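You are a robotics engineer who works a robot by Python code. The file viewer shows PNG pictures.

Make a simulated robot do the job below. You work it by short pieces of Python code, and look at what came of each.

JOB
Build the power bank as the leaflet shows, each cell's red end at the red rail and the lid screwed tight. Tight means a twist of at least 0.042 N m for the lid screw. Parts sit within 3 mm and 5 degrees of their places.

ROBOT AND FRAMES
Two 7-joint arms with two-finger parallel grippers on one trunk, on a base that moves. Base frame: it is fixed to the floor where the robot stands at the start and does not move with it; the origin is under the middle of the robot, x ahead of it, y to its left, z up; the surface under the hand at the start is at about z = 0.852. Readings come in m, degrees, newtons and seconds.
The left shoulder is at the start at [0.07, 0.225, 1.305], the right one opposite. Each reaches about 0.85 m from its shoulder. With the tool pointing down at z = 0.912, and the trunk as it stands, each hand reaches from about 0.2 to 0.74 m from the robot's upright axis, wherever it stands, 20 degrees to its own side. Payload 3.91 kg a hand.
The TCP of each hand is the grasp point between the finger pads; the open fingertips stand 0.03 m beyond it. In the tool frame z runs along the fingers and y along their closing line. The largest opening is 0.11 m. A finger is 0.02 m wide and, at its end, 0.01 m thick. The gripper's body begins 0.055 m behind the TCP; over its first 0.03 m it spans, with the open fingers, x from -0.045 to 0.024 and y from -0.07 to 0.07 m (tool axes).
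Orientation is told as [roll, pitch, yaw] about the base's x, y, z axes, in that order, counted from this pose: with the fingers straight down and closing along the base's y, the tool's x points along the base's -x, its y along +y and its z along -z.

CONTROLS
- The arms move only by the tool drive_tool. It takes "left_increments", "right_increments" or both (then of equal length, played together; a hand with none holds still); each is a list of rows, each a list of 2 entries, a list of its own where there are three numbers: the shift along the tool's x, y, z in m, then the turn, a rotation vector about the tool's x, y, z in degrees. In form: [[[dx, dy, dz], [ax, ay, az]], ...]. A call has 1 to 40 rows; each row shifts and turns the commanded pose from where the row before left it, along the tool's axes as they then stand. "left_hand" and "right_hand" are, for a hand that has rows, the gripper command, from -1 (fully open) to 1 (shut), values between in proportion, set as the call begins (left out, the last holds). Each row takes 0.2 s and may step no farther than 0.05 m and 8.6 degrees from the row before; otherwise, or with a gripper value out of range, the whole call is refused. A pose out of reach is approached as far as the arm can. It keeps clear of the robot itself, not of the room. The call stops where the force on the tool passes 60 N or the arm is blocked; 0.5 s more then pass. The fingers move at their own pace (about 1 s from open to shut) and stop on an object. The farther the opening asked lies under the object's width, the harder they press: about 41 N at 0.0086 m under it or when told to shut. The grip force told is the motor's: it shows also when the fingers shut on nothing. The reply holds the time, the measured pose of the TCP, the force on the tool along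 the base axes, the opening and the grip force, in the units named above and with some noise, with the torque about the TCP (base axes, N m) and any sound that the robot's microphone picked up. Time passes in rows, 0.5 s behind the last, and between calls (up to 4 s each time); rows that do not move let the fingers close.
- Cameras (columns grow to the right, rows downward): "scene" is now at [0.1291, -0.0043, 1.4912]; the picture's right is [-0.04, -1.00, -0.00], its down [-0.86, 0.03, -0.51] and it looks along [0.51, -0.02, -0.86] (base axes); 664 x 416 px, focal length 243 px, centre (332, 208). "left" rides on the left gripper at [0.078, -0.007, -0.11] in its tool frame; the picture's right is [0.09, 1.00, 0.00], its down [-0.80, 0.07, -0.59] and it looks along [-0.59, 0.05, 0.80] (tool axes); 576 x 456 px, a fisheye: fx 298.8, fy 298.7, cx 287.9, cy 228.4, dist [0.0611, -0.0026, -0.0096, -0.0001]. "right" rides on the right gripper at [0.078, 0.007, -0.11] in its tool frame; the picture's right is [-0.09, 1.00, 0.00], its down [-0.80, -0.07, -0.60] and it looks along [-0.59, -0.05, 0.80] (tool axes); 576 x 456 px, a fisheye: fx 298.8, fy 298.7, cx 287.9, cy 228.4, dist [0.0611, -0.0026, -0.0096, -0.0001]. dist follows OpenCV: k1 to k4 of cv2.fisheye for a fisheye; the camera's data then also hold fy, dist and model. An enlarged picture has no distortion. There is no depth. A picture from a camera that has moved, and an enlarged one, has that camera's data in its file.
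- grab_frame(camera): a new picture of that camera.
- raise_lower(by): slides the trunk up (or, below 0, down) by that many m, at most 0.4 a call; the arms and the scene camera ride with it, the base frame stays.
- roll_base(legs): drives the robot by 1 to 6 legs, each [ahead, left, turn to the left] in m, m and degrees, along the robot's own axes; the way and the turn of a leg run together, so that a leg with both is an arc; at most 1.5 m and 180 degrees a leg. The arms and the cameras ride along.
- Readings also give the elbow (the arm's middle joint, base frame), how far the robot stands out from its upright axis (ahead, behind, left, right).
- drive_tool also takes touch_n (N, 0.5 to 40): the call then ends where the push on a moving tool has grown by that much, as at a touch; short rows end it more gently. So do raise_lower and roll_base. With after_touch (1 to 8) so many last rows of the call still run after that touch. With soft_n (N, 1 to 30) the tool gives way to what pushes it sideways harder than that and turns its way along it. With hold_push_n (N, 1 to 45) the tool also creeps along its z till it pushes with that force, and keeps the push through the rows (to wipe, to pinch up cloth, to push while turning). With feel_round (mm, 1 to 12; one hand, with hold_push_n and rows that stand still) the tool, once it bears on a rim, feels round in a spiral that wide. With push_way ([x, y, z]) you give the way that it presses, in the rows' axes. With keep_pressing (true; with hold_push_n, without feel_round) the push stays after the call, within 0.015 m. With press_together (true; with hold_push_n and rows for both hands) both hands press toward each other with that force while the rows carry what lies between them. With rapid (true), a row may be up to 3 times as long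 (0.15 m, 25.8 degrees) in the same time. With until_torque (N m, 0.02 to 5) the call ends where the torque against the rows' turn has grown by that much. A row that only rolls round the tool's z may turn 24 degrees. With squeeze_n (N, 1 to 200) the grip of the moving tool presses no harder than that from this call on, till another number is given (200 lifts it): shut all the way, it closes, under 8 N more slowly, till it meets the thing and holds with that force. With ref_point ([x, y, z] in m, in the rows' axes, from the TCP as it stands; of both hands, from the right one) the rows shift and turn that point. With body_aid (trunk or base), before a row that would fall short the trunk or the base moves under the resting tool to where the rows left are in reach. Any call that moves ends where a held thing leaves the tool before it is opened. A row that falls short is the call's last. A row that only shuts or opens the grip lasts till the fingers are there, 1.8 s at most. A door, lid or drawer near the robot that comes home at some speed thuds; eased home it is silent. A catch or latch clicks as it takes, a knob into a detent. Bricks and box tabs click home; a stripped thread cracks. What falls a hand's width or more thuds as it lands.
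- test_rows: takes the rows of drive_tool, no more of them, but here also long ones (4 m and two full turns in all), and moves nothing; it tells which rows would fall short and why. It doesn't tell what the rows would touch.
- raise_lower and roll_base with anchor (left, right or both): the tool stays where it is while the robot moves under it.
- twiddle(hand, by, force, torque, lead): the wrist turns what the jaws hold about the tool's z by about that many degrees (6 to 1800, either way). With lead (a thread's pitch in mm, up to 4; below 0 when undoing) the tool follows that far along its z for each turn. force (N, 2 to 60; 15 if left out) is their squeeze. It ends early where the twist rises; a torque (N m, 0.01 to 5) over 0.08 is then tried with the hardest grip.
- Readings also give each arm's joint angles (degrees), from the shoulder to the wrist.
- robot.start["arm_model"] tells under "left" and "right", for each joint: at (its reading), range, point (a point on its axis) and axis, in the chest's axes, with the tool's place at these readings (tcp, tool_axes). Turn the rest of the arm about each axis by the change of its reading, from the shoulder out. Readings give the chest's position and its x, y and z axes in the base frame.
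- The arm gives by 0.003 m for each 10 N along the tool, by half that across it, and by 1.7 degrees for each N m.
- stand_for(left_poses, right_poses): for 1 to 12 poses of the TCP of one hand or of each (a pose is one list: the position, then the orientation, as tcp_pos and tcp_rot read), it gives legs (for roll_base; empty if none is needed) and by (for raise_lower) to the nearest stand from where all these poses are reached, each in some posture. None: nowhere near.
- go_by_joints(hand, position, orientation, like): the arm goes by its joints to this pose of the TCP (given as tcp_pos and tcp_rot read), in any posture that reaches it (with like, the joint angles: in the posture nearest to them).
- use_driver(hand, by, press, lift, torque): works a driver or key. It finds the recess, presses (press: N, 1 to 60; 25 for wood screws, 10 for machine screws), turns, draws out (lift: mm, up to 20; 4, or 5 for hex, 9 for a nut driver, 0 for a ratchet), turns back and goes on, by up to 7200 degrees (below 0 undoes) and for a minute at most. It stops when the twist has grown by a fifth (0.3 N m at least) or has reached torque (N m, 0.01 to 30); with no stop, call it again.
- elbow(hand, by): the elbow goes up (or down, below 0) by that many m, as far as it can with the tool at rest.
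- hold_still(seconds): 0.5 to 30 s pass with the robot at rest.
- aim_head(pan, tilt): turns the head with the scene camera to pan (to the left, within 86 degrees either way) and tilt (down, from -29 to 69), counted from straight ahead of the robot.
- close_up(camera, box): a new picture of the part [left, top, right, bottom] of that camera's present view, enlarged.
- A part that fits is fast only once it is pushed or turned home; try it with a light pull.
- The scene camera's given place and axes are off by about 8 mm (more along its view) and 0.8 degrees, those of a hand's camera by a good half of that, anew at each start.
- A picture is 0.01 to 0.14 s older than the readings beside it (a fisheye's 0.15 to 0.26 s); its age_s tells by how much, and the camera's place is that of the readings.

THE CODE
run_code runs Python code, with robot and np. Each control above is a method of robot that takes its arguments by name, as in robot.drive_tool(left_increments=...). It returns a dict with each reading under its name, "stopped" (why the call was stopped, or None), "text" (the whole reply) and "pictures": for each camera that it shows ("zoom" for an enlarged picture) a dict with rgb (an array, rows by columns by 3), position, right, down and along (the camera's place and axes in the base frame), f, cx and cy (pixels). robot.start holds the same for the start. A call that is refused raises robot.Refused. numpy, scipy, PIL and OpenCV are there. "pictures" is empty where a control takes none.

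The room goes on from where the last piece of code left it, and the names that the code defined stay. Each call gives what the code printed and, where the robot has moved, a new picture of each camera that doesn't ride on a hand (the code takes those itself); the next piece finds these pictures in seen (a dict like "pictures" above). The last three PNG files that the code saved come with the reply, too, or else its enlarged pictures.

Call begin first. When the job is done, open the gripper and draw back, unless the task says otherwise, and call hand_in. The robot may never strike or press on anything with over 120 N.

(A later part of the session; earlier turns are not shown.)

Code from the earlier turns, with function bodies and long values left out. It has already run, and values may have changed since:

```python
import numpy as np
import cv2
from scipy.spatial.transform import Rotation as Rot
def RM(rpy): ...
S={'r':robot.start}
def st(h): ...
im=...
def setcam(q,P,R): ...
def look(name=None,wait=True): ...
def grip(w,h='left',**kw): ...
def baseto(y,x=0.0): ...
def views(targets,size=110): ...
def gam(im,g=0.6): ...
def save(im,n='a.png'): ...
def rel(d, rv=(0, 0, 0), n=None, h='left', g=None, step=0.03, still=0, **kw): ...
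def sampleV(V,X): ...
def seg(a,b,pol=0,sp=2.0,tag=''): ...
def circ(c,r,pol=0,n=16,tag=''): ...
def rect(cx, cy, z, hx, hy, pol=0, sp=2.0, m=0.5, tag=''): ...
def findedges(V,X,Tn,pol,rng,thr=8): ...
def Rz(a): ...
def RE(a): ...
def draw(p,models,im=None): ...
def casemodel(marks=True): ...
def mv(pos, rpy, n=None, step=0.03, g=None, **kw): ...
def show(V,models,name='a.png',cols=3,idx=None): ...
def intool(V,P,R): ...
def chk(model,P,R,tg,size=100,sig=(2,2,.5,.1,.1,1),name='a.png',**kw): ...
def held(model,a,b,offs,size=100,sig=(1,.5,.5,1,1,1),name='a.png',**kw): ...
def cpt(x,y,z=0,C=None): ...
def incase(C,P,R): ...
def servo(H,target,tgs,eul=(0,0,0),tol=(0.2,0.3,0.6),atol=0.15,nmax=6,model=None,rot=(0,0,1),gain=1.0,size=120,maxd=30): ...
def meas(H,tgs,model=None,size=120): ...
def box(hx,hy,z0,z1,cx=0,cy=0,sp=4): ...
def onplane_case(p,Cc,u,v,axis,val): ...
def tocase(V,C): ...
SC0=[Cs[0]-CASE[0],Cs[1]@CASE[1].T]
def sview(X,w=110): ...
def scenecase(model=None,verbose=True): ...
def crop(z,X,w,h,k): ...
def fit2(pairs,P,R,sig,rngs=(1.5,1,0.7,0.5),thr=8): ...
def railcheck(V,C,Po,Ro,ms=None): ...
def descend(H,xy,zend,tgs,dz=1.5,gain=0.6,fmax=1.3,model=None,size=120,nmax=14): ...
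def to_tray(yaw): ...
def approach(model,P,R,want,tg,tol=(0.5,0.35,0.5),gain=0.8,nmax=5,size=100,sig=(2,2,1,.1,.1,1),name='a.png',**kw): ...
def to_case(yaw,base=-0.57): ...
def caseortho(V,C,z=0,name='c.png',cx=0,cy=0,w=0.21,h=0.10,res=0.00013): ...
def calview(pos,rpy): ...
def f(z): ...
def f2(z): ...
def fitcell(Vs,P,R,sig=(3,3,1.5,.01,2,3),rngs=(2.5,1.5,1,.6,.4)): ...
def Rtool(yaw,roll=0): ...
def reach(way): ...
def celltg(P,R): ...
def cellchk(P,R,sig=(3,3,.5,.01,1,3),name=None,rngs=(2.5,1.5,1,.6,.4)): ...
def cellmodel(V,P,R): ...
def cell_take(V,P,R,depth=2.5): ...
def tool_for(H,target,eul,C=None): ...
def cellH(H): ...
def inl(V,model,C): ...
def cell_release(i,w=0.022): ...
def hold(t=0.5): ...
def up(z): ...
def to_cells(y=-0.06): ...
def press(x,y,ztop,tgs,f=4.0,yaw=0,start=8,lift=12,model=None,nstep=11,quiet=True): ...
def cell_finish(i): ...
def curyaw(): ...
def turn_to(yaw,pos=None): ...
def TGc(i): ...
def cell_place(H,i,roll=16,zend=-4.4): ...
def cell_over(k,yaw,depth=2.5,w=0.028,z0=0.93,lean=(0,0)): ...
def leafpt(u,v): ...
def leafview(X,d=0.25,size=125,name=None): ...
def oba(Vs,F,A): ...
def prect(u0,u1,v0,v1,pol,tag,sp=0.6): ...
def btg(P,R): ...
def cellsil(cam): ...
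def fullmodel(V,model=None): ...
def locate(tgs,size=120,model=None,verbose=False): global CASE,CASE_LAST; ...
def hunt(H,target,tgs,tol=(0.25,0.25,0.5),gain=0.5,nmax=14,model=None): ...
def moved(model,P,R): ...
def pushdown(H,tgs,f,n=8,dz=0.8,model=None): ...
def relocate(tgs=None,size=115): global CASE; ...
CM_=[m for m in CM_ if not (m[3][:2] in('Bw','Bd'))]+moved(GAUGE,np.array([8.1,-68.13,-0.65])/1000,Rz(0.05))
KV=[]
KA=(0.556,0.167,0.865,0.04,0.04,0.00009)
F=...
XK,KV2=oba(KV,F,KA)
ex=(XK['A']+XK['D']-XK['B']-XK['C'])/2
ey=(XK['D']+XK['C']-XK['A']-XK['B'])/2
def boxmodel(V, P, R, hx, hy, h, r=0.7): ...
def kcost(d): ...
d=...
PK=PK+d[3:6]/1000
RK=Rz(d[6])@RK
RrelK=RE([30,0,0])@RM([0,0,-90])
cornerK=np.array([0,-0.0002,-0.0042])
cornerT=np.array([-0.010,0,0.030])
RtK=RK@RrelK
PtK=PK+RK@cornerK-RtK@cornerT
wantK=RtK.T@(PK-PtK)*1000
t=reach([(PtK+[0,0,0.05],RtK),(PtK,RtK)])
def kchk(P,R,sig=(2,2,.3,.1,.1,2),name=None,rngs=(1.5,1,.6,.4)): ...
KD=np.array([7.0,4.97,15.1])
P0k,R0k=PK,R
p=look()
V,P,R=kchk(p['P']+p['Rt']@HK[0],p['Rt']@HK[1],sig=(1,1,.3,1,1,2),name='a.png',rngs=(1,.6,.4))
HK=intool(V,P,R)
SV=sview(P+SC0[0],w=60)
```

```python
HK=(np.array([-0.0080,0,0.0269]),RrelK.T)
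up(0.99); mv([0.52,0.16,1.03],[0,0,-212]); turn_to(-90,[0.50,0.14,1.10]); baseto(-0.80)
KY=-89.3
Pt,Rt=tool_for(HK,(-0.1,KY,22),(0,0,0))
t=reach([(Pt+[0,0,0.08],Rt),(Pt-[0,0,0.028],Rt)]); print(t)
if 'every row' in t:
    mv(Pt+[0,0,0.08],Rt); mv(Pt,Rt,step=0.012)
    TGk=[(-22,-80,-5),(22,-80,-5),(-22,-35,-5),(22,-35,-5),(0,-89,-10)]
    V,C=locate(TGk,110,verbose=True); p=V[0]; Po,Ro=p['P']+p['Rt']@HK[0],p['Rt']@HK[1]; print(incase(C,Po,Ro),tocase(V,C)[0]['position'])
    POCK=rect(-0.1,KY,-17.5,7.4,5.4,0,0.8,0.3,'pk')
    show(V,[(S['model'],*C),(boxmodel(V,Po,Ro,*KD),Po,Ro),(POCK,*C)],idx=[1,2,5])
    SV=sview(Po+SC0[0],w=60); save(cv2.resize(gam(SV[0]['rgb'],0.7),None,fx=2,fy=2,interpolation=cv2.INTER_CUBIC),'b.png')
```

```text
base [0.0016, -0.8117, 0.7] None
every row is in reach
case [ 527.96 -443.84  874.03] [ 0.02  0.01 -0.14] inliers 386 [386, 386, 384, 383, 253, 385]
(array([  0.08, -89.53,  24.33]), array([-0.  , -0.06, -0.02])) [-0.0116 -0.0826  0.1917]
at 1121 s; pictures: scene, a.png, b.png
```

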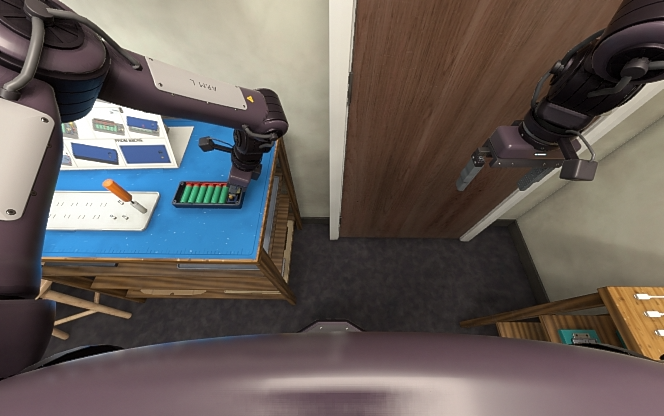

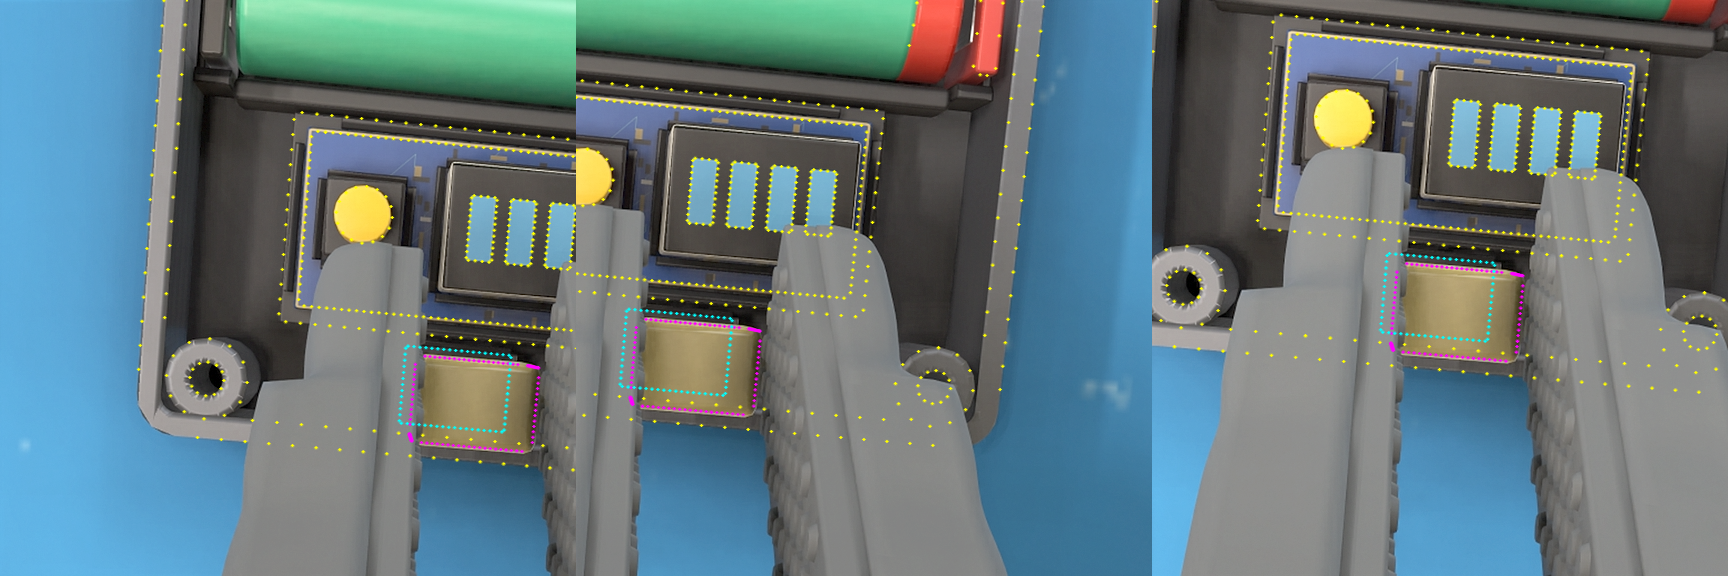

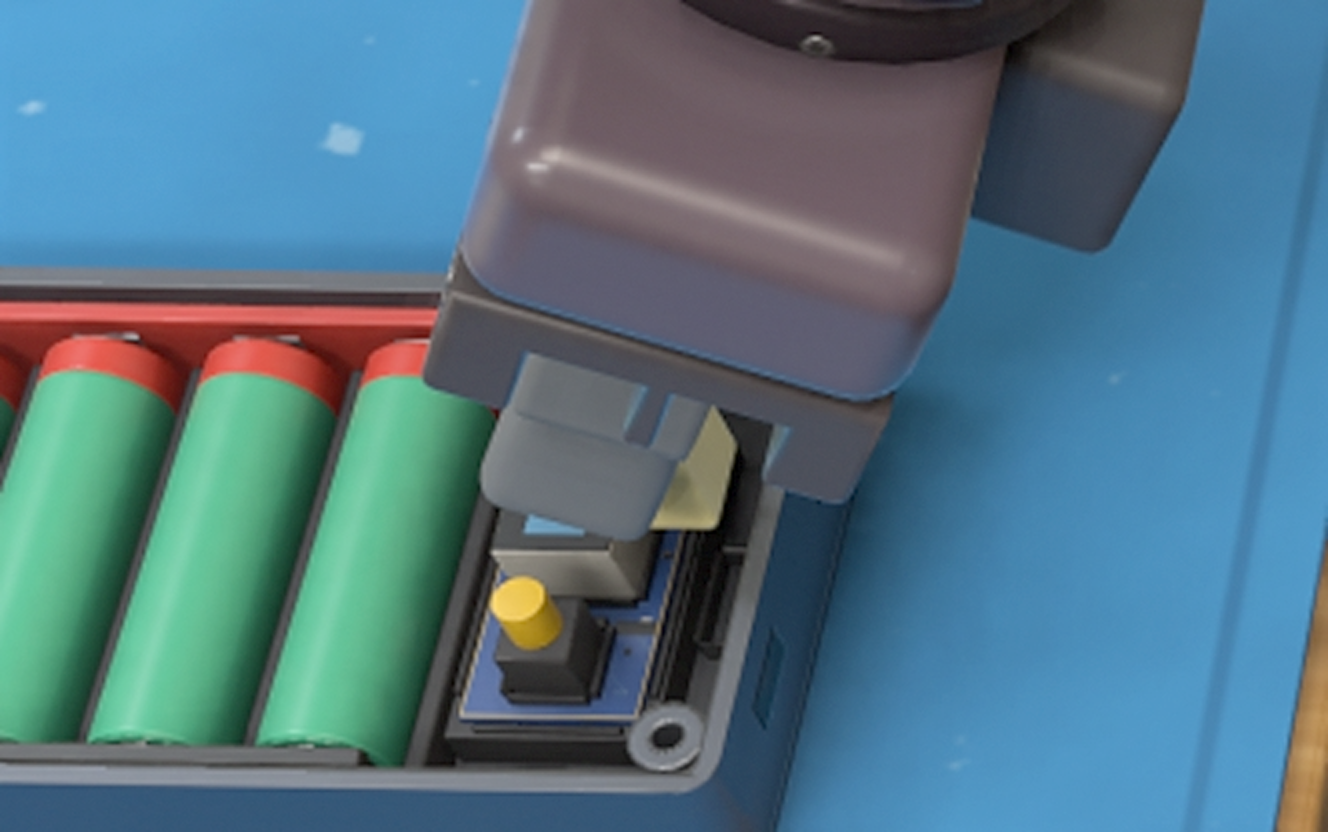

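```python
V,P,R=kchk(Po,Ro,sig=(.05,1,.1,.3,.05,.3),rngs=(.6,.4)); HK=(intool(V,P,R)[0],HK[1])
V,C,Po,Ro=descend(HK,(-0.1,KY),0.0,TGk,dz=2.6,gain=0.55,fmax=0.9,size=110)
V,C,Po,Ro,ok=hunt(HK,(-0.1,KY,-0.9),TGk,tol=(0.25,0.25,0.7))
V,C,Po,Ro=descend(HK,(-0.1,KY),-4.0,TGk,dz=1.5,gain=0.3,fmax=0.9,size=110)
Vz=views([cpt(0,-87,-8)],96); save(cv2.resize(draw(Vz[1],[(POCK,*C)]),None,fx=1.6,fy=1.6,interpolation=cv2.INTER_CUBIC),'a.png')
SV=sview(Po+SC0[0],w=60); save(cv2.resize(gam(SV[0]['rgb'],0.6),None,fx=2,fy=2,interpolation=cv2.INTER_CUBIC),'b.png')
```

```text
fit2 [ 527.84 -533.11  898.34] [ 0.09 -0.05 -0.18] {'v': (0.04, 21), 'x+1t': (-0.09, 12), 'x-1b': (-0.26, 11), 'y+1b': (0.04, 20), 'y-1t': (-0.31, 3)}
   in tool [-7.86  0.11 27.09] F [0.3, -0.24, -0.05] open 0.0132
0 obj [  0.29 -89.26  24.33] [-0.01 -0.05 -0.03] case dev [-0.  -0.5 -0.4] F [0.18, 0.21, 0.2]
1 obj [  0.53 -89.07  21.44] [ 0.04 -0.01 -0.04] case dev [-0.2  0.4 -0.6] F [0.16, -0.12, -0.04]
2 obj [ -0.26 -89.78  18.55] [ 0.06 -0.01 -0.02] case dev [0.5 0.5 0.1] F [0.15, 0.01, -0.68]
3 obj [ -0.95 -88.79  15.77] [-0.    0.03 -0.03] case dev [-0.1  0.1  0.4] F [0.01, -0.13, 0.08]
4 obj [ -0.67 -89.6   12.88] [ 0.07  0.01 -0.03] case dev [ 0.4  0.3 -0. ] F [0.05, -0.14, 0.11]
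5 obj [ -0.33 -89.26  10.25] [ 0.05 -0.   -0.08] case dev [ 0.2 -0.3 -0.2] F [0.19, 0.01, 0.07]
6 obj [  0.08 -88.9    6.76] [-0.02  0.   -0.08] case dev [ 0.1 -0.3  0.1] F [0.32, 0.06, -0.18]
7 obj [ -0.58 -89.4    4.89] [ 0.05  0.09 -0.  ] case dev [-0.3 -0.2  0.4] F [0.13, 0.09, 0.26]
8 obj [  0.59 -89.55   1.  ] [ 0.18 -0.03  0.04] case dev [ 0.4 -0.1  0.6] F [-0.08, 1.23, 0.35]
9 obj [  1.46 -89.49   0.46] [ 0.05  0.06 -0.09] case dev [-0.1 -0.7 -0.2] F [0.1, 0.41, 1.69]
0 [  1.45 -89.48   0.44] [ 0.06  0.07 -0.03] [0.29, -0.41, 1.21]
1 [  1.46 -89.49   0.43] [0.07 0.04 0.  ] [0.15, -0.23, 1.69]
2 [  1.13 -89.48  -0.04] [ 0.01 -0.13 -0.06] [0.84, -1.47, 3.33]
3 [  0.45 -89.44  -0.75] [-0.02 -0.12 -0.07] [1.45, -1.57, 3.37]
4 [  0.39 -89.42  -0.81] [-0.11  0.21  0.46] [1.84, -1.31, 1.22]
5 [  0.39 -89.42  -0.82] [-0.1   0.22  0.46] [2.15, -1.75, 1.42]
6 [ -0.03 -89.4   -1.15] [-0.07  0.14  0.41] [2.81, -1.75, 3.39]
0 obj [  0.   -89.4   -1.23] [-0.04  0.13  0.46] case dev [ 0.3  0.  -0.1] F [2.97, -1.77, 3.33]
at 1140 s; pictures: scene, a.png, b.png
```

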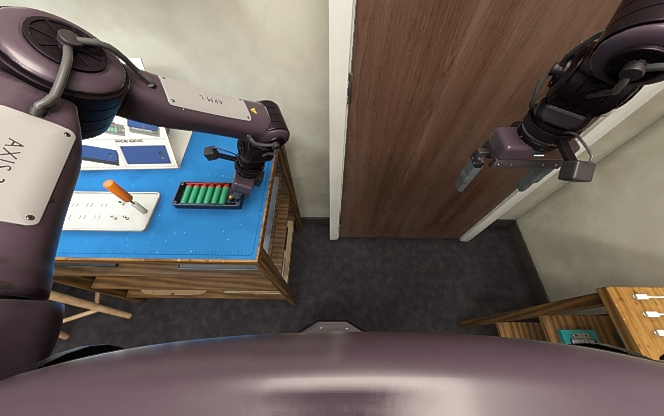

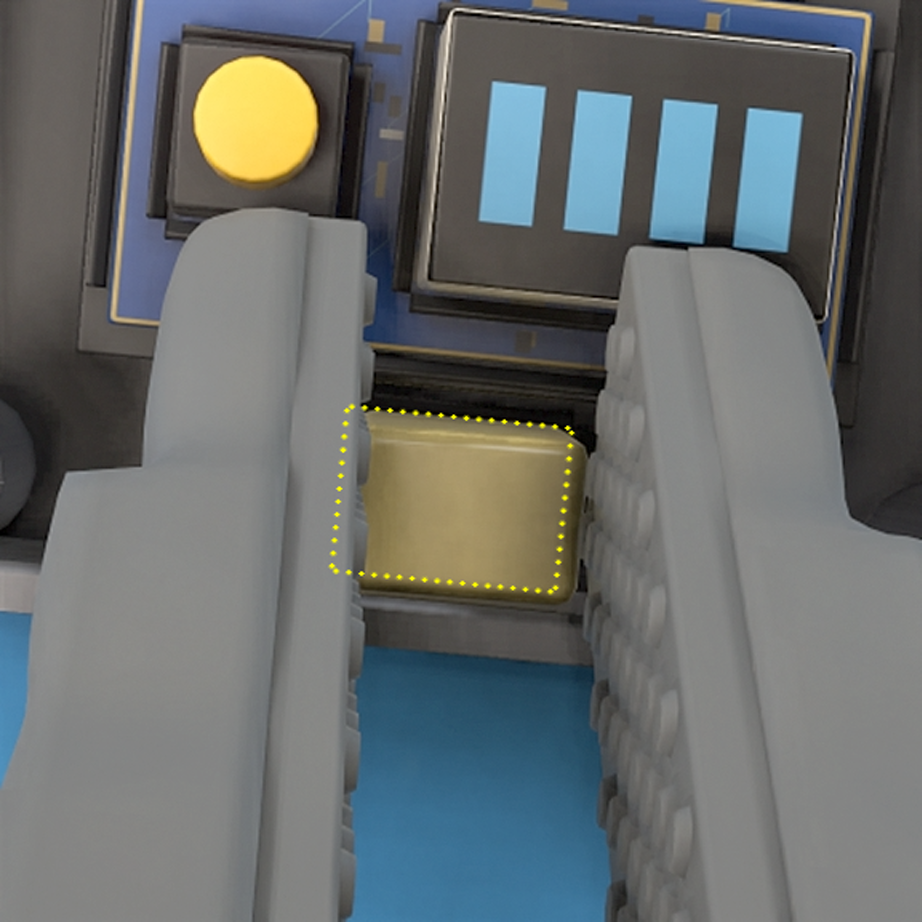

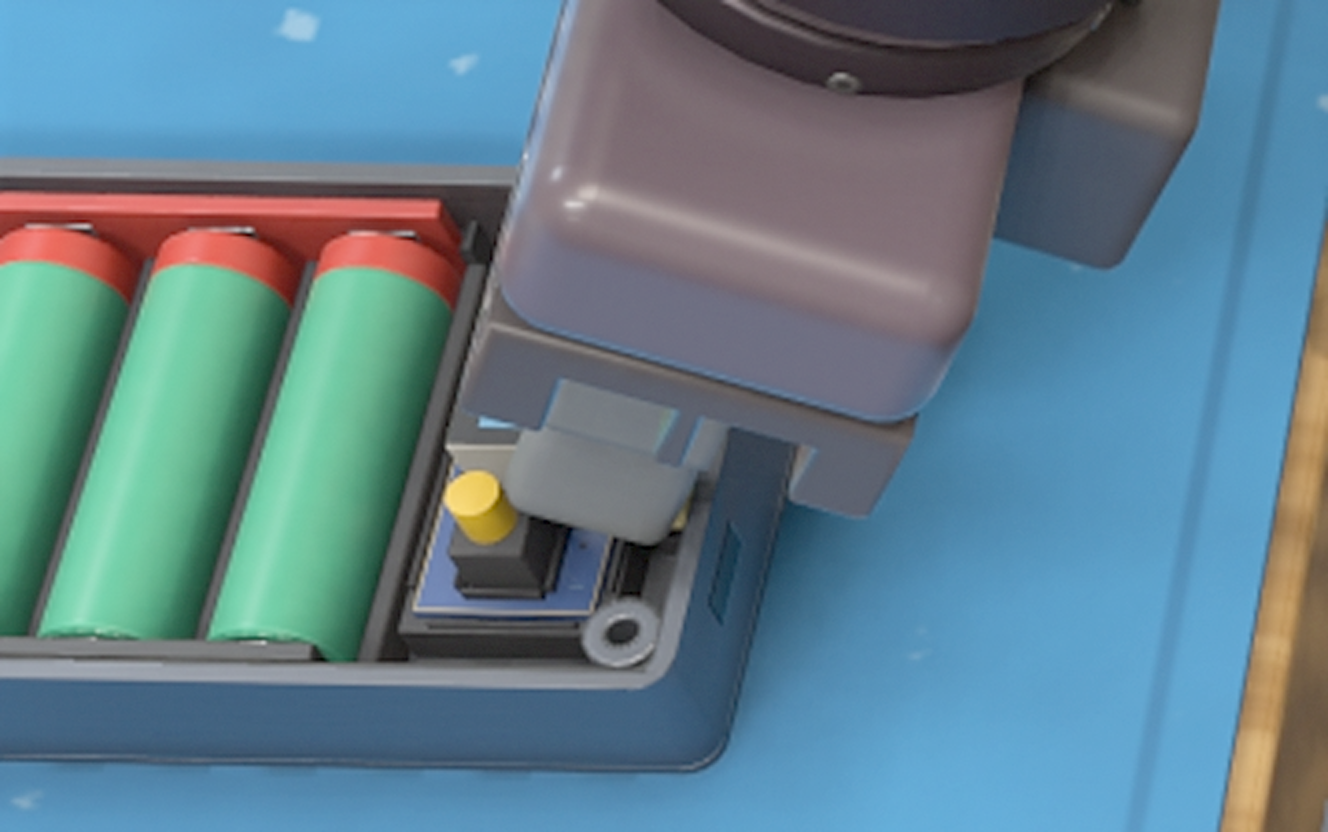

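```python
rel([0.0012,-0.0005,0.004],n=2); V,C,Po,Ro=meas(HK,TGk,size=110)
rel([0,0,0.025],n=5); V,C,Po,Ro=meas(HK,TGk,size=110)
V2,P,R=kchk(Po,Ro,sig=(.05,1,.1,2,.05,.3),rngs=(.8,.6,.4),name='a.png')
Sc=scenecase(fullmodel(V)); Pc=C[1].T@(Po-C[0]); Rc=C[1].T@Ro
wire=sum([seg([sx*7,sy*5,0],[sx*7,sy*5,-15],0,1.5) for sx in(1,-1) for sy in(1,-1)],[])+rect(0,0,0,7,5,0,1.5,0)+rect(0,0,-15,7,5,0,1.5,0)
save(draw(crop(Sc[0],Pc,170,150,7),[(CM_,np.zeros(3),np.eye(3)),(wire,Pc,Rc)]),'b.png')
```

```text
0 obj [  0.51 -89.38   2.04] [-0.08  0.44  0.77] case dev [ 0.3  0.1 -0.1] F [-0.29, -1.17, -0.07]
0 obj [  0.93 -88.95  27.12] [0.06 0.46 0.86] case dev [-0.5  1.2  0.1] F [-0.19, 0.25, 0.2]
fit2 [ 527.11 -531.24  901.81] [4.61 0.34 0.3 ] {'v': (-0.05, 21), 'x+1t': (-0.04, 11), 'x-1b': (-0.16, 11), 'y+1b': (0.03, 20), 'y-1t': (-0.03, 20)}
   in tool [-8.3   0.13 26.77] F [-0.27, -0.04, 0.08] open 0.0132
fit [ 527.71 -442.51  895.91] [ 0.33 -0.78 -0.73] inliers 266 / 929 med 0.151
at 1143 s; pictures: scene, a.png, b.png
```

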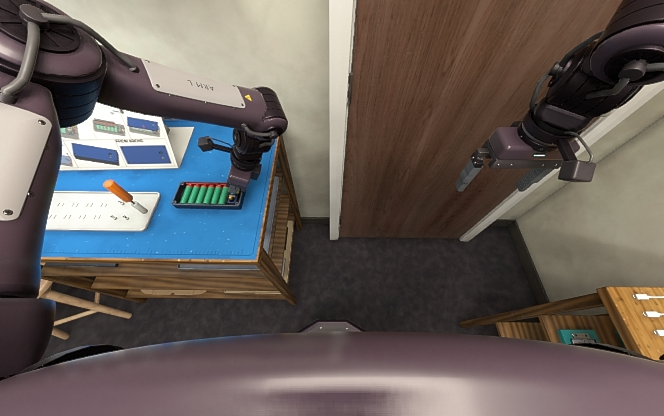

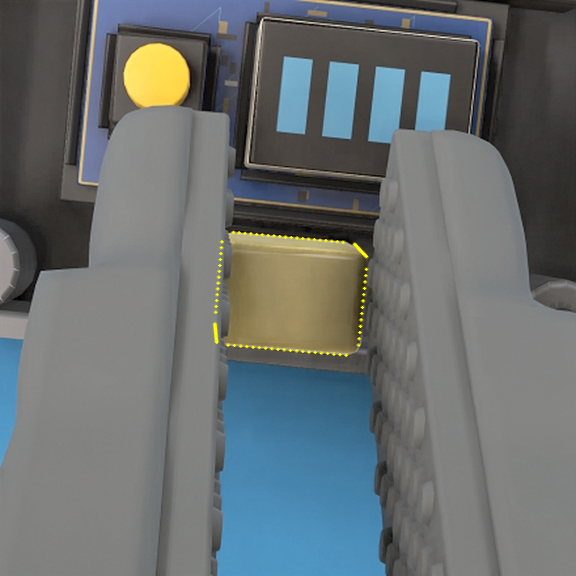

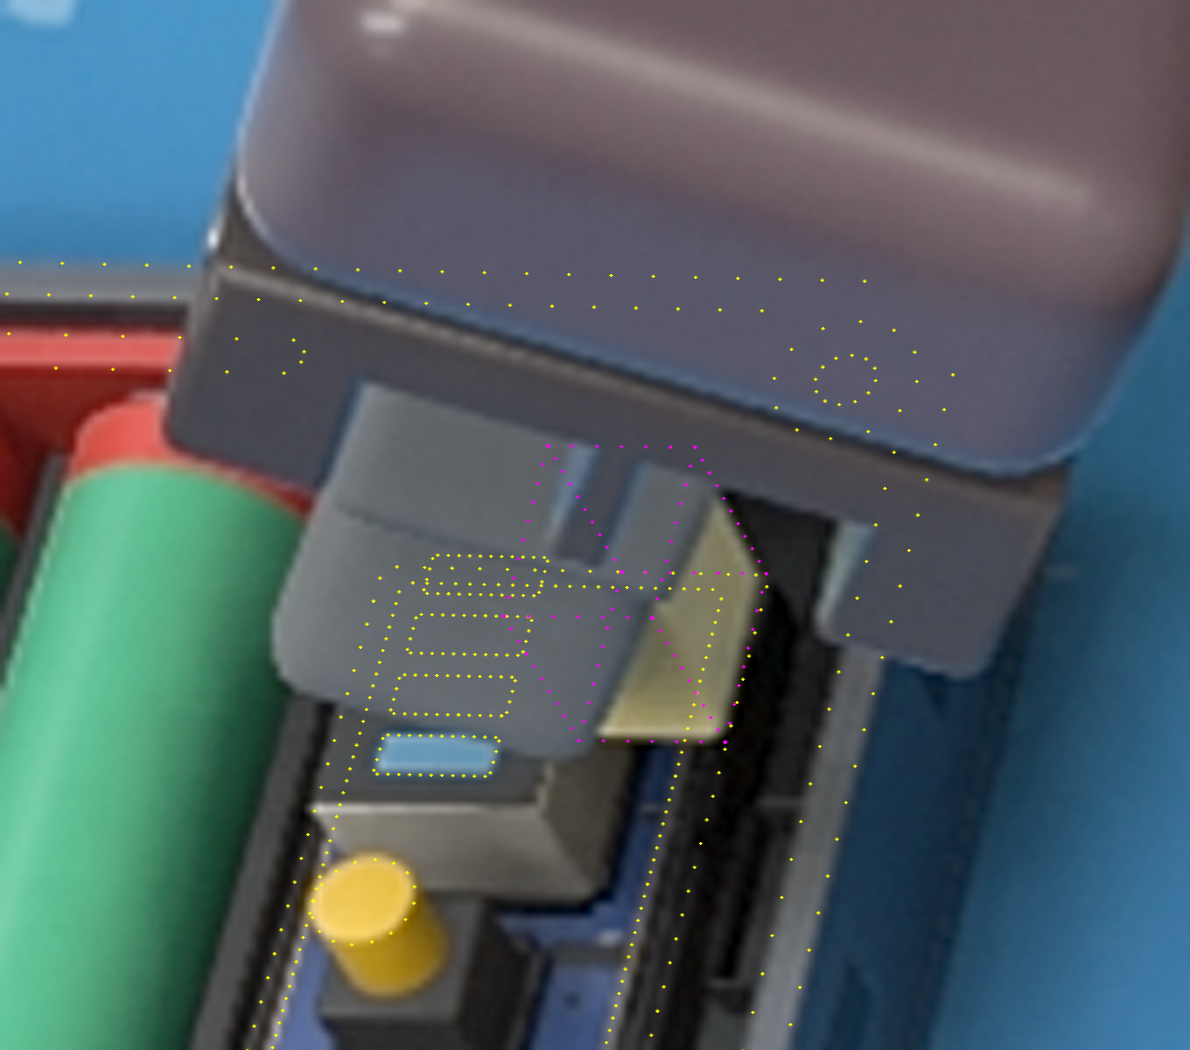

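```python
hold(); st('left')
V,C=relocate(TGk+[(-22,20,-5),(22,20,-5)],110)
p=V[0]; Po,Ro=p['P']+p['Rt']@HK[0],p['Rt']@HK[1]
Vk=views([Po-[0,0,0.005]],96)
for q in Vk: setcam(q,p['P'],p['Rt'])
Vkc=tocase(Vk,C); Sc=scenecase(fullmodel(V))
Pc=C[1].T@(Po-C[0]); Rc=RE([3,0,0])@C[1].T@Ro
ms=seg([-6.8,-3.8,-14.9],[-6.8,3.0,-14.9],0,0.6,'nb')+seg([-5.7,-4.77,-14.9],[5.7,-4.77,-14.9],0,0.7,'rb')+seg([6.8,-4.77,-13.5],[6.8,-4.77,-6],0,0.7,'fv')
P2,R2=fit2([(Vkc,boxmodel(Vkc,Pc,Rc,*KD)),(Sc,ms)],Pc,Rc,(.15,1,2,4,.5,.3),(1,.7,.5),12)
print('prior',incase(C,Po,Ro),'in tool',intool(Vkc,P2,R2)[0]*1000)
save(np.hstack([cv2.resize(draw(Vkc[1],[(boxmodel(Vkc,P2,R2,*KD),P2,R2)]),(840,840),interpolation=cv2.INTER_CUBIC),draw(crop(Sc[0],P2-[0,0,0.02],120,120,7),[(ms,P2,R2),(rect(-0.1,-89.15,-16.7,7.45,5.35,0,1,0),np.zeros(3),np.eye(3))])]),'a.png')
```

```text
left t 1143.8 pos [0.5272, -0.5374, 0.9299] rot [-0.4, 30.0, -90.0] F [-0.2, 0.5, 0.6] T [-0.01, 0.01, 0.0] open 0.0132 grip 10.3 stopped None
relocate [476, 476, 476, 476, 475, 475, 475, 475] [ 527.1  -441.74  874.85] [-0.02 -0.09 -0.56]
fit [ 527.69 -442.55  895.96] [ 0.33 -0.76 -0.73] inliers 273 / 914 med 0.15
fit2 [  1.02 -89.57  26.67] [4.83 0.14 0.84] {'fv': (-0.02, 11), 'nb': (-0.24, 12), 'rb': (-0.1, 17), 'v': (-0.12, 30), 'x+1t': (0.02, 13), 'x-1b': (-0.05, 11), 'y+1b': (0.04, 20), 'y-1t': (-0.0, 20)}
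prior (array([  0.9 , -88.99,  26.93]), array([0.05, 0.45, 0.81])) in tool [-8.5005  0.2188 27.0211]
at 1145 s; pictures: scene, a.png
```

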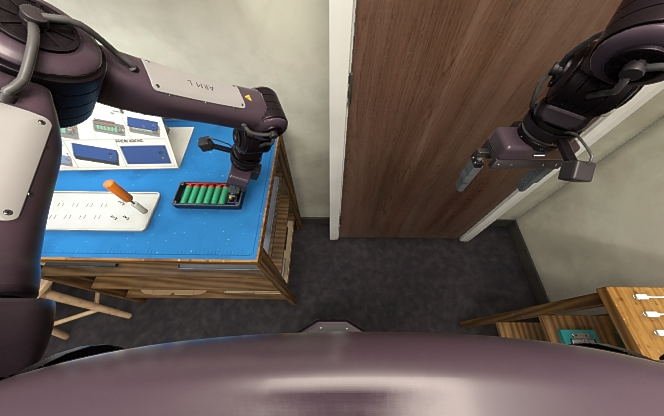

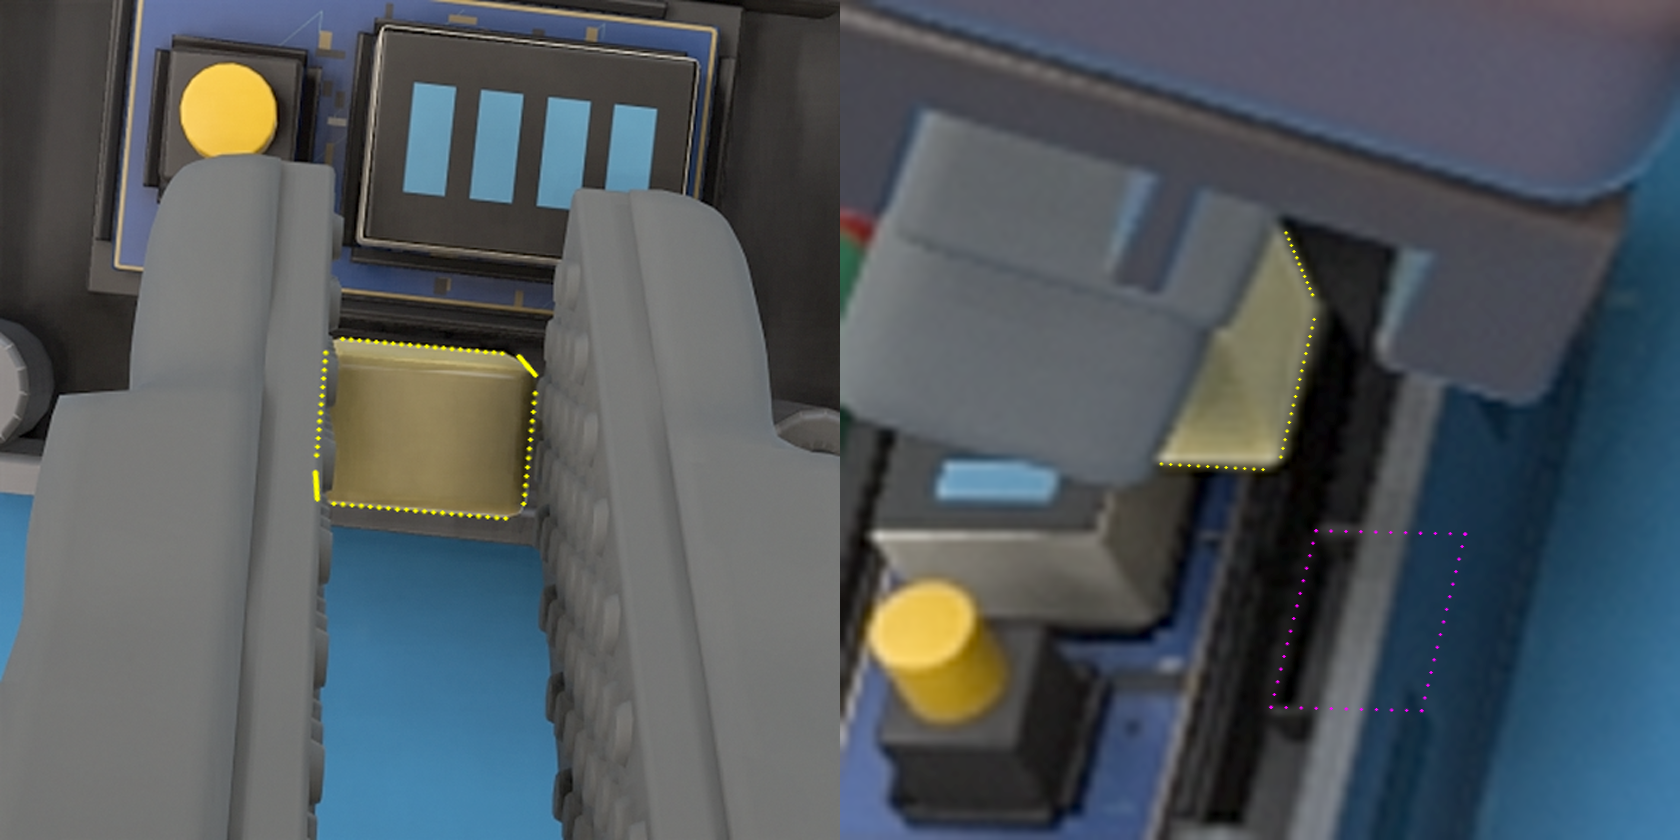

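```python
import inspect
V,C=locate(TGk,verbose=True)
save(V[0]['rgb'],'a.png'); save(V[-1]['rgb'],'b.png')
```

```text
case [ 527.17 -441.75  874.76] [-0.01 -0.03 -0.59] inliers 373 [373, 373, 373, 369, 373, 372]
at 1145 s; pictures: scene, a.png, b.png
```

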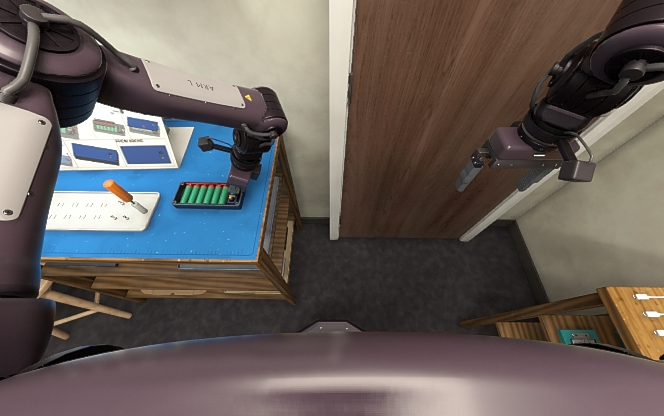

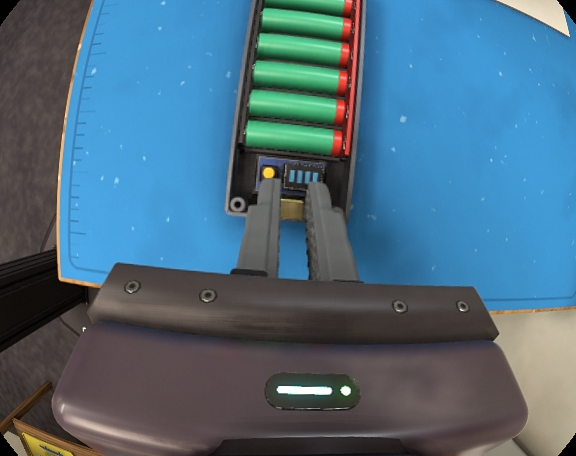

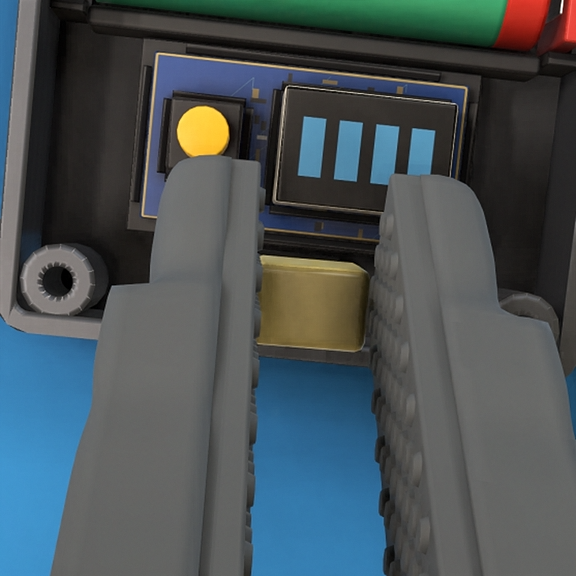

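```python
h=intool(Vkc,P2,R2); print(h[0]*1000, Rot.from_matrix(h[1]).as_euler('xyz',degrees=True))
HK=(np.array([h[0][0],0.00015,h[0][2]]),h[1])
V,C,Po,Ro=servo(HK,(-0.1,-89.15,22),TGk,rot=(1,1,1),gain=0.8,atol=0.3,nmax=5)
print(S['r']['left_tcp_rot'])
V2,P1,R1=kchk(Po,Ro,sig=(1,1,.3,1,1,1),name='a.png'); print(incase(C,P1,R1))
im=sview(Po+SC0[0],0.12); 
try: save(im['rgb'],'b.png')
except Exception as e: print(e, type(im))
```

```text
[-8.5005  0.2188 27.0211] [154.7764   0.2469  89.815 ]
0 obj [  0.91 -89.57  26.72] [4.81 0.09 0.88] case dev [0.1 0.  0.1] F [-0.12, 0.18, -0.02]
1 obj [ -0.03 -89.53  22.51] [ 0.07  0.06 -0.56] case dev [-0.1 -0.6  0.3] F [-0.21, 0.1, 0.07]
2 obj [  0.14 -88.82  21.97] [ 0.05  0.24 -0.01] case dev [-0.  -0.7 -0.3] F [-0.17, 0.26, 0.2]
3 obj [ -0.46 -88.34  21.83] [ 0.09 -0.23  0.53] case dev [ 0.2 -0.3 -0. ] F [-0.31, -0.26, 0.1]
4 obj [ -0.27 -89.01  21.95] [ 0.18 -0.18  0.02] case dev [-0.   0.1 -0.6] F [0.03, 0.06, -0.55]
[-0.1, 25.4, -90.7]
fit2 [ 525.88 -530.94  895.94] [ 0.31 -0.64 -0.35] {'v': (-0.02, 31), 'x+1t': (0.11, 11), 'x-1b': (0.11, 8), 'y+1b': (0.0, 20), 'y-1t': (0.0, 20)}
   in tool [-8.52  0.29 27.04] F [-0.15, 0.26, 0.5] open 0.0132
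(array([ -0.19, -89.02,  21.92]), array([ 0.3 , -0.6 ,  0.29]))
Traceback (most recent call last):
  File "code110", line 6, in <module>
    im=sview(Po+SC0[0],0.12);
  File "code33", line 13, in sview
    return [dict(robot.close_up(camera='scene',box=[int(u-w/2),int(v-h/2),int(u+w/2),int(v+h/2)])['pictures']['zoom'])]
                 ~~~~~~~~~~~~~~^^^^^^^^^^^^^^^^^^^^^^^^^^^^^^^^^^^^^^^^^^^^^^^^^^^^^^^^^^^^^^^^^^
Refused: the box must be [left, top, right, bottom]
at 1151 s; pictures: scene, a.png
```

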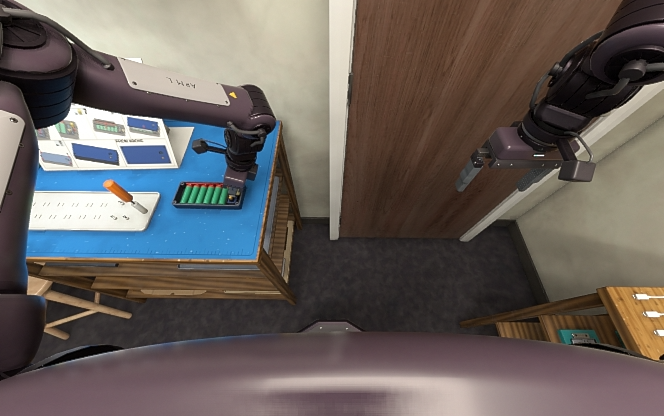

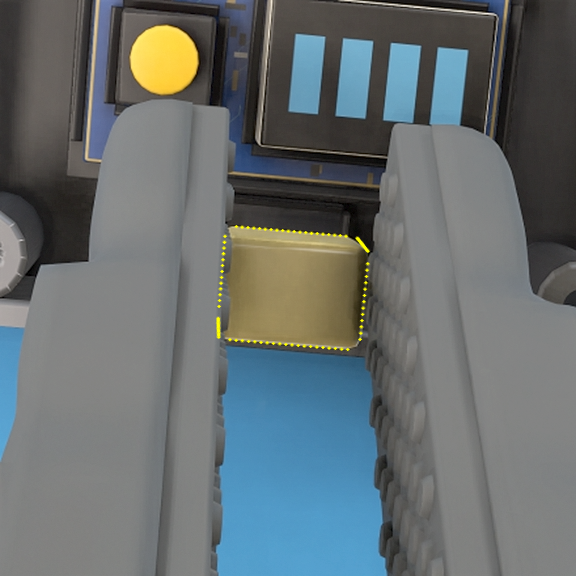

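```python
V,C,Po,Ro=descend(HK,(-0.1,-89.1),3.0,TGk,dz=1.6,gain=0.6,fmax=1.0,nmax=16)
V2,P1,R1=kchk(Po,Ro,sig=(1,1,.3,1,1,1),name='a.png'); print(incase(C,P1,R1))
Vs=sview(Po+SC0[0],40); save(Vs[0]['rgb'],'b.png')
```

```text
0 obj [ -0.31 -89.03  21.88] [ 0.18 -0.19  0.02] case dev [-0.1  0.1 -0.5] F [0.19, 0.01, 0.23]
1 obj [ -0.13 -88.72  20.39] [ 0.2  -0.2   0.02] case dev [-0.4 -0.7  0.2] F [-0.14, -0.12, 0.15]
2 obj [  0.04 -89.45  19.76] [ 0.22 -0.22  0.03] case dev [ 0.3 -0.4  0.2] F [0.4, -0.44, 0.13]
3 obj [ -0.71 -90.16  17.95] [ 0.16 -0.14  0.01] case dev [ 0.2 -0.4 -0.4] F [-0.29, -0.42, -0.64]
4 obj [ -0.45 -88.94  16.56] [ 0.23 -0.13  0.06] case dev [-0.1  0.1  0.3] F [0.14, 0.1, 0.26]
5 obj [  0.6  -89.2   14.59] [ 0.14 -0.17 -0.05] case dev [ 0.9 -0.3  0.2] F [-0.04, -0.47, -0.09]
6 obj [ -0.18 -87.85  12.81] [ 0.18 -0.17  0.01] case dev [-0.  -0.4 -0.2] F [0.14, 0.06, 0.13]
7 obj [  0.03 -88.56  11.23] [ 0.18 -0.16  0.  ] case dev [ 0.  -0.8 -0. ] F [0.0, 0.05, 0.12]
8 obj [  0.54 -89.74   9.69] [ 0.2  -0.19 -0.04] case dev [-0.3  0.1 -0.1] F [0.38, 0.4, -0.13]
9 obj [  0.75 -89.58   8.08] [ 0.17 -0.11  0.01] case dev [0.1 0.7 0.2] F [0.4, 0.13, 0.08]
10 obj [ -0.09 -89.2    6.34] [ 0.22 -0.16 -0.02] case dev [ 0.4 -0.6  0.4] F [-0.48, 0.08, -0.1]
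11 obj [  0.18 -88.89   4.7 ] [ 0.2  -0.18  0.04] case dev [0.2 0.  0.1] F [-0.02, 0.12, -0.02]
12 obj [ -0.64 -89.58   3.07] [ 0.14 -0.14 -0.  ] case dev [ 0.3 -0.3 -0.4] F [-0.2, 0.34, -0.4]
fit2 [ 526.42 -532.4   877.26] [ 0.22 -0.26 -0.4 ] {'v': (0.04, 31), 'x+1t': (0.07, 12), 'x-1b': (0.18, 10), 'y+1b': (0.0, 20), 'y-1t': (0.0, 20)}
   in tool [-8.51  0.49 27.04] F [0.01, 0.05, -0.05] open 0.0132
(array([ -0.36, -89.58,   3.05]), array([ 0.22, -0.16,  0.2 ]))
at 1164 s; pictures: scene, a.png, b.png
```

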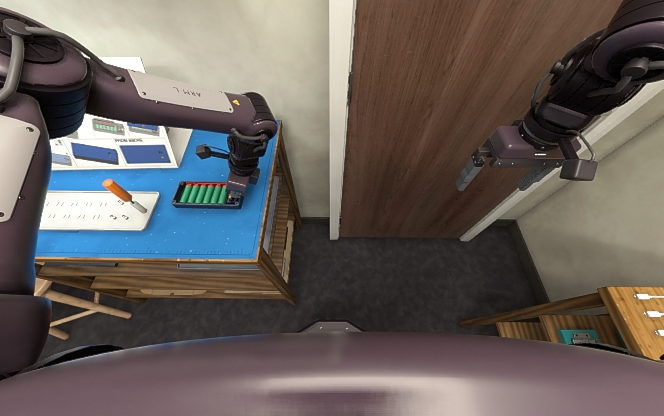

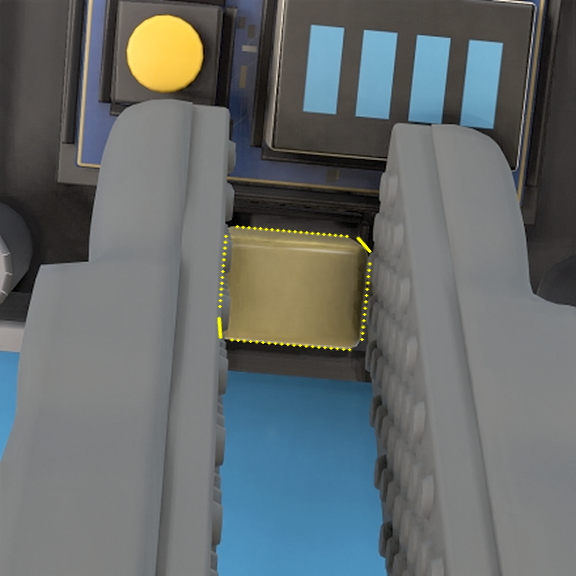

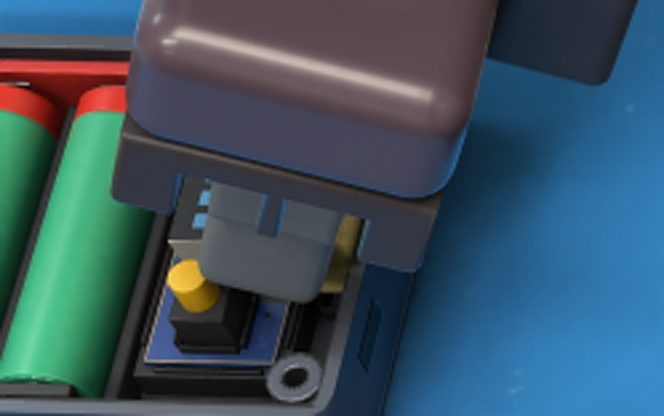

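```python
HK=(np.array([-0.0085,0.0003,0.02703]),HK[1])
def hunt2(H,target,tgs,tol=(0.25,0.25,0.8),gain=0.5,nmax=14,model=None,fmax=1.2,size=120):
    for i in range(nmax):
        V,C=locate(tgs,size,model=model); p=V[0]; Po,Ro=p['P']+p['Rt']@H[0],p['Rt']@H[1]; a,e=incase(C,Po,Ro); d=np.array(target)-a
        F=np.array(S['r']['left_mean force']); print(i,a,e,F)
        if np.all(abs(d)<tol): return V,C,Po,Ro,True
        if np.linalg.norm(F)>fmax: print('contact'); return V,C,Po,Ro,False
        rel(C[1]@np.clip(d*gain,-1.5,1.5)/1000)
    return V,C,Po,Ro,False
V,C,Po,Ro,ok=hunt2(HK,(-0.1,-89.15,2.0),TGk)
if ok:
    V,C,Po,Ro=pushdown(HK,TGk,0.9,n=3,dz=1.0)
V2,P1,R1=kchk(Po,Ro,sig=(1,1,.3,1,1,1),name='a.png'); print(incase(C,P1,R1))
Vs=sview(Po+SC0[0],40); save(Vs[0]['rgb'],'b.png')
```

```text
0 [ -0.5  -89.59   3.03] [ 0.15 -0.14  0.01] [ 0.15 -0.42 -0.2 ]
1 [ -0.25 -89.25   2.32] [ 0.19 -0.16 -0.01] [ 0.   -0.19 -0.17]
0 [ -1.07 -89.04   1.7 ] [ 0.22 -0.21  0.03] [0.63, 0.15, 0.47]
1 [ -0.9  -89.02   1.31] [ 0.16 -0.16 -0.01] [0.01, -0.28, 1.22]
fit2 [ 526.28 -531.47  875.74] [ 0.85 -0.55 -0.32] {'v': (0.05, 31), 'x+1t': (0.2, 12), 'x-1b': (-0.02, 6), 'y+1b': (0.02, 20), 'y-1t': (-0.01, 20)}
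   in tool [-8.47  0.4  27.06] F [-0.28, -0.13, 0.31] open 0.0132
(array([ -0.79, -88.98,   1.3 ]), array([ 0.88, -0.46,  0.29]))
at 1168 s; pictures: scene, a.png, b.png
```

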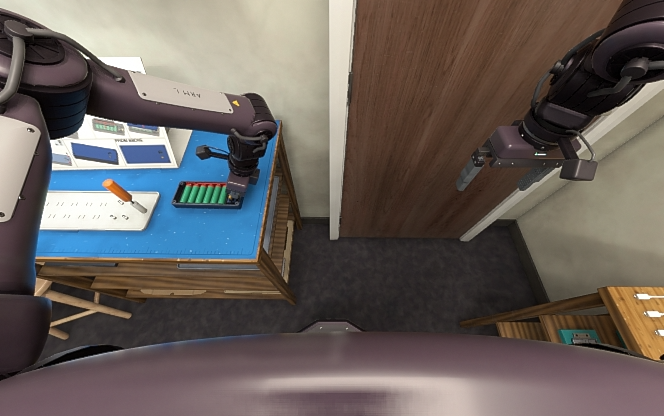

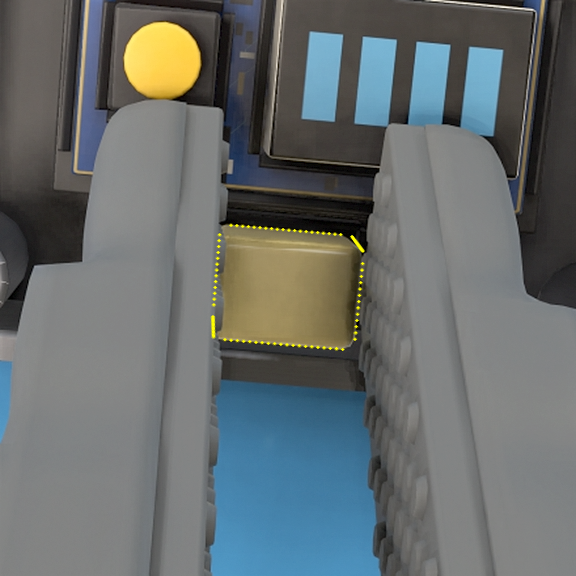

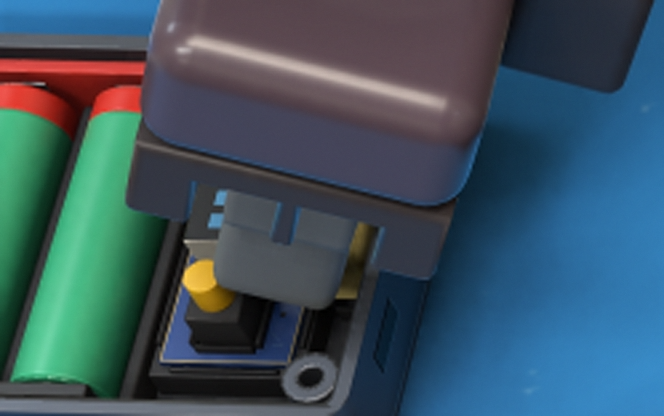

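```python
hold(2.0); print(S['r']['left_mean force'], S['r'].get('left_torque'))
V,C,Po,Ro=meas(HK,TGk)
print(POCK[:2], len(POCK))
Vs=sview(cpt(0,-89,-10)+SC0[0],16); im=gam(Vs[0]['rgb'],0.5) if True else None
save(im,'b.png')
Vz=views([cpt(0,-86,-14)],60); save(gam(Vz[1]['rgb'],0.5),'a.png')
```

```text
[-0.02, -0.52, 0.77] None
0 obj [ -0.91 -89.01   1.3 ] [ 0.17 -0.16 -0.01] case dev [ 0.4  0.  -0.1] F [-0.03, -0.67, 0.73]
[(array([ 0.0073, -0.0944, -0.0175]), array([0., 1., 0.]), 0, 'pk+x'), (array([ 0.0073, -0.0936, -0.0175]), array([0., 1., 0.]), 0, 'pk+x')] 62
at 1171 s; pictures: scene, b.png, a.png
```

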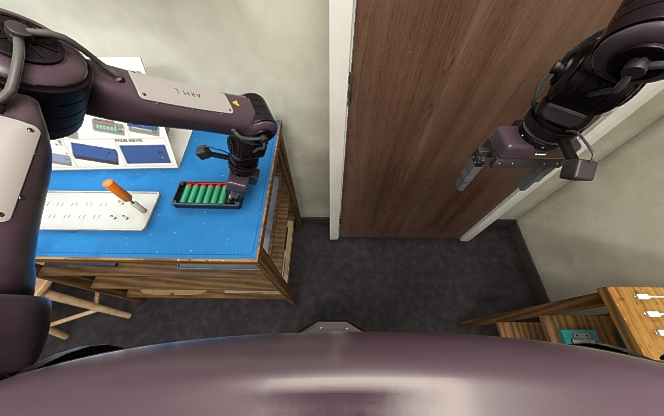

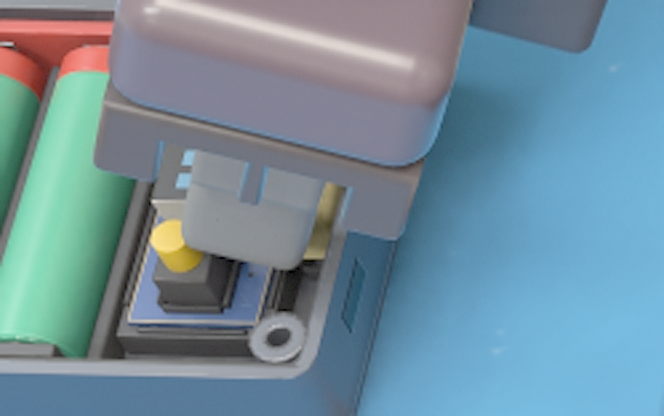

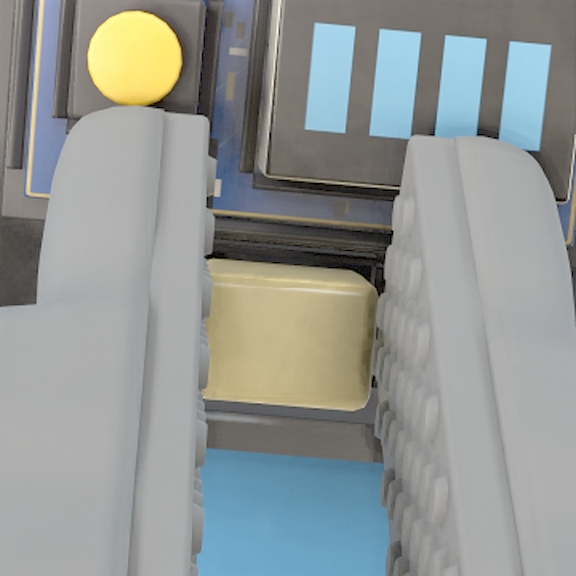

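```python
for i in range(3):
    rel([0.0004,-0.0001,0]); hold(1.0); V,C,Po,Ro=meas(HK,TGk)
    a=incase(C,Po,Ro)[0]
    if a[0]>-0.3: break
V2,P1,R1=kchk(Po,Ro,sig=(1,1,.3,1,1,1)); print(incase(C,P1,R1))
Vz=views([cpt(0,-86,-14)],60); save(gam(Vz[1]['rgb'],0.5),'a.png')
```

```text
0 obj [ -0.79 -89.12   1.04] [ 0.3  -0.15  0.01] case dev [-0.7  0.4  0.3] F [0.19, 1.52, 0.96]
0 obj [ -0.74 -89.3    1.07] [ 0.41 -0.04  0.07] case dev [-1.  -0.  -0.3] F [-0.12, 2.65, 0.22]
0 obj [ -0.09 -89.39   1.33] [ 0.44 -0.02 -0.01] case dev [-0.6 -0.2  0.3] F [-0.57, 2.5, 0.8]
fit2 [ 525.84 -531.97  876.25] [ 1.66 -0.4  -0.22] {'v': (0.03, 29), 'x+1t': (0.21, 12), 'x-1b': (-0.0, 7), 'y+1b': (0.04, 20), 'y-1t': (-0.02, 20)}
   in tool [-8.43  0.41 27.06] F [-0.62, 2.68, 0.39] open 0.0132
(array([  0.02, -89.32,   1.34]), array([ 1.7 , -0.28,  0.31]))
at 1178 s; pictures: scene, a.png
```

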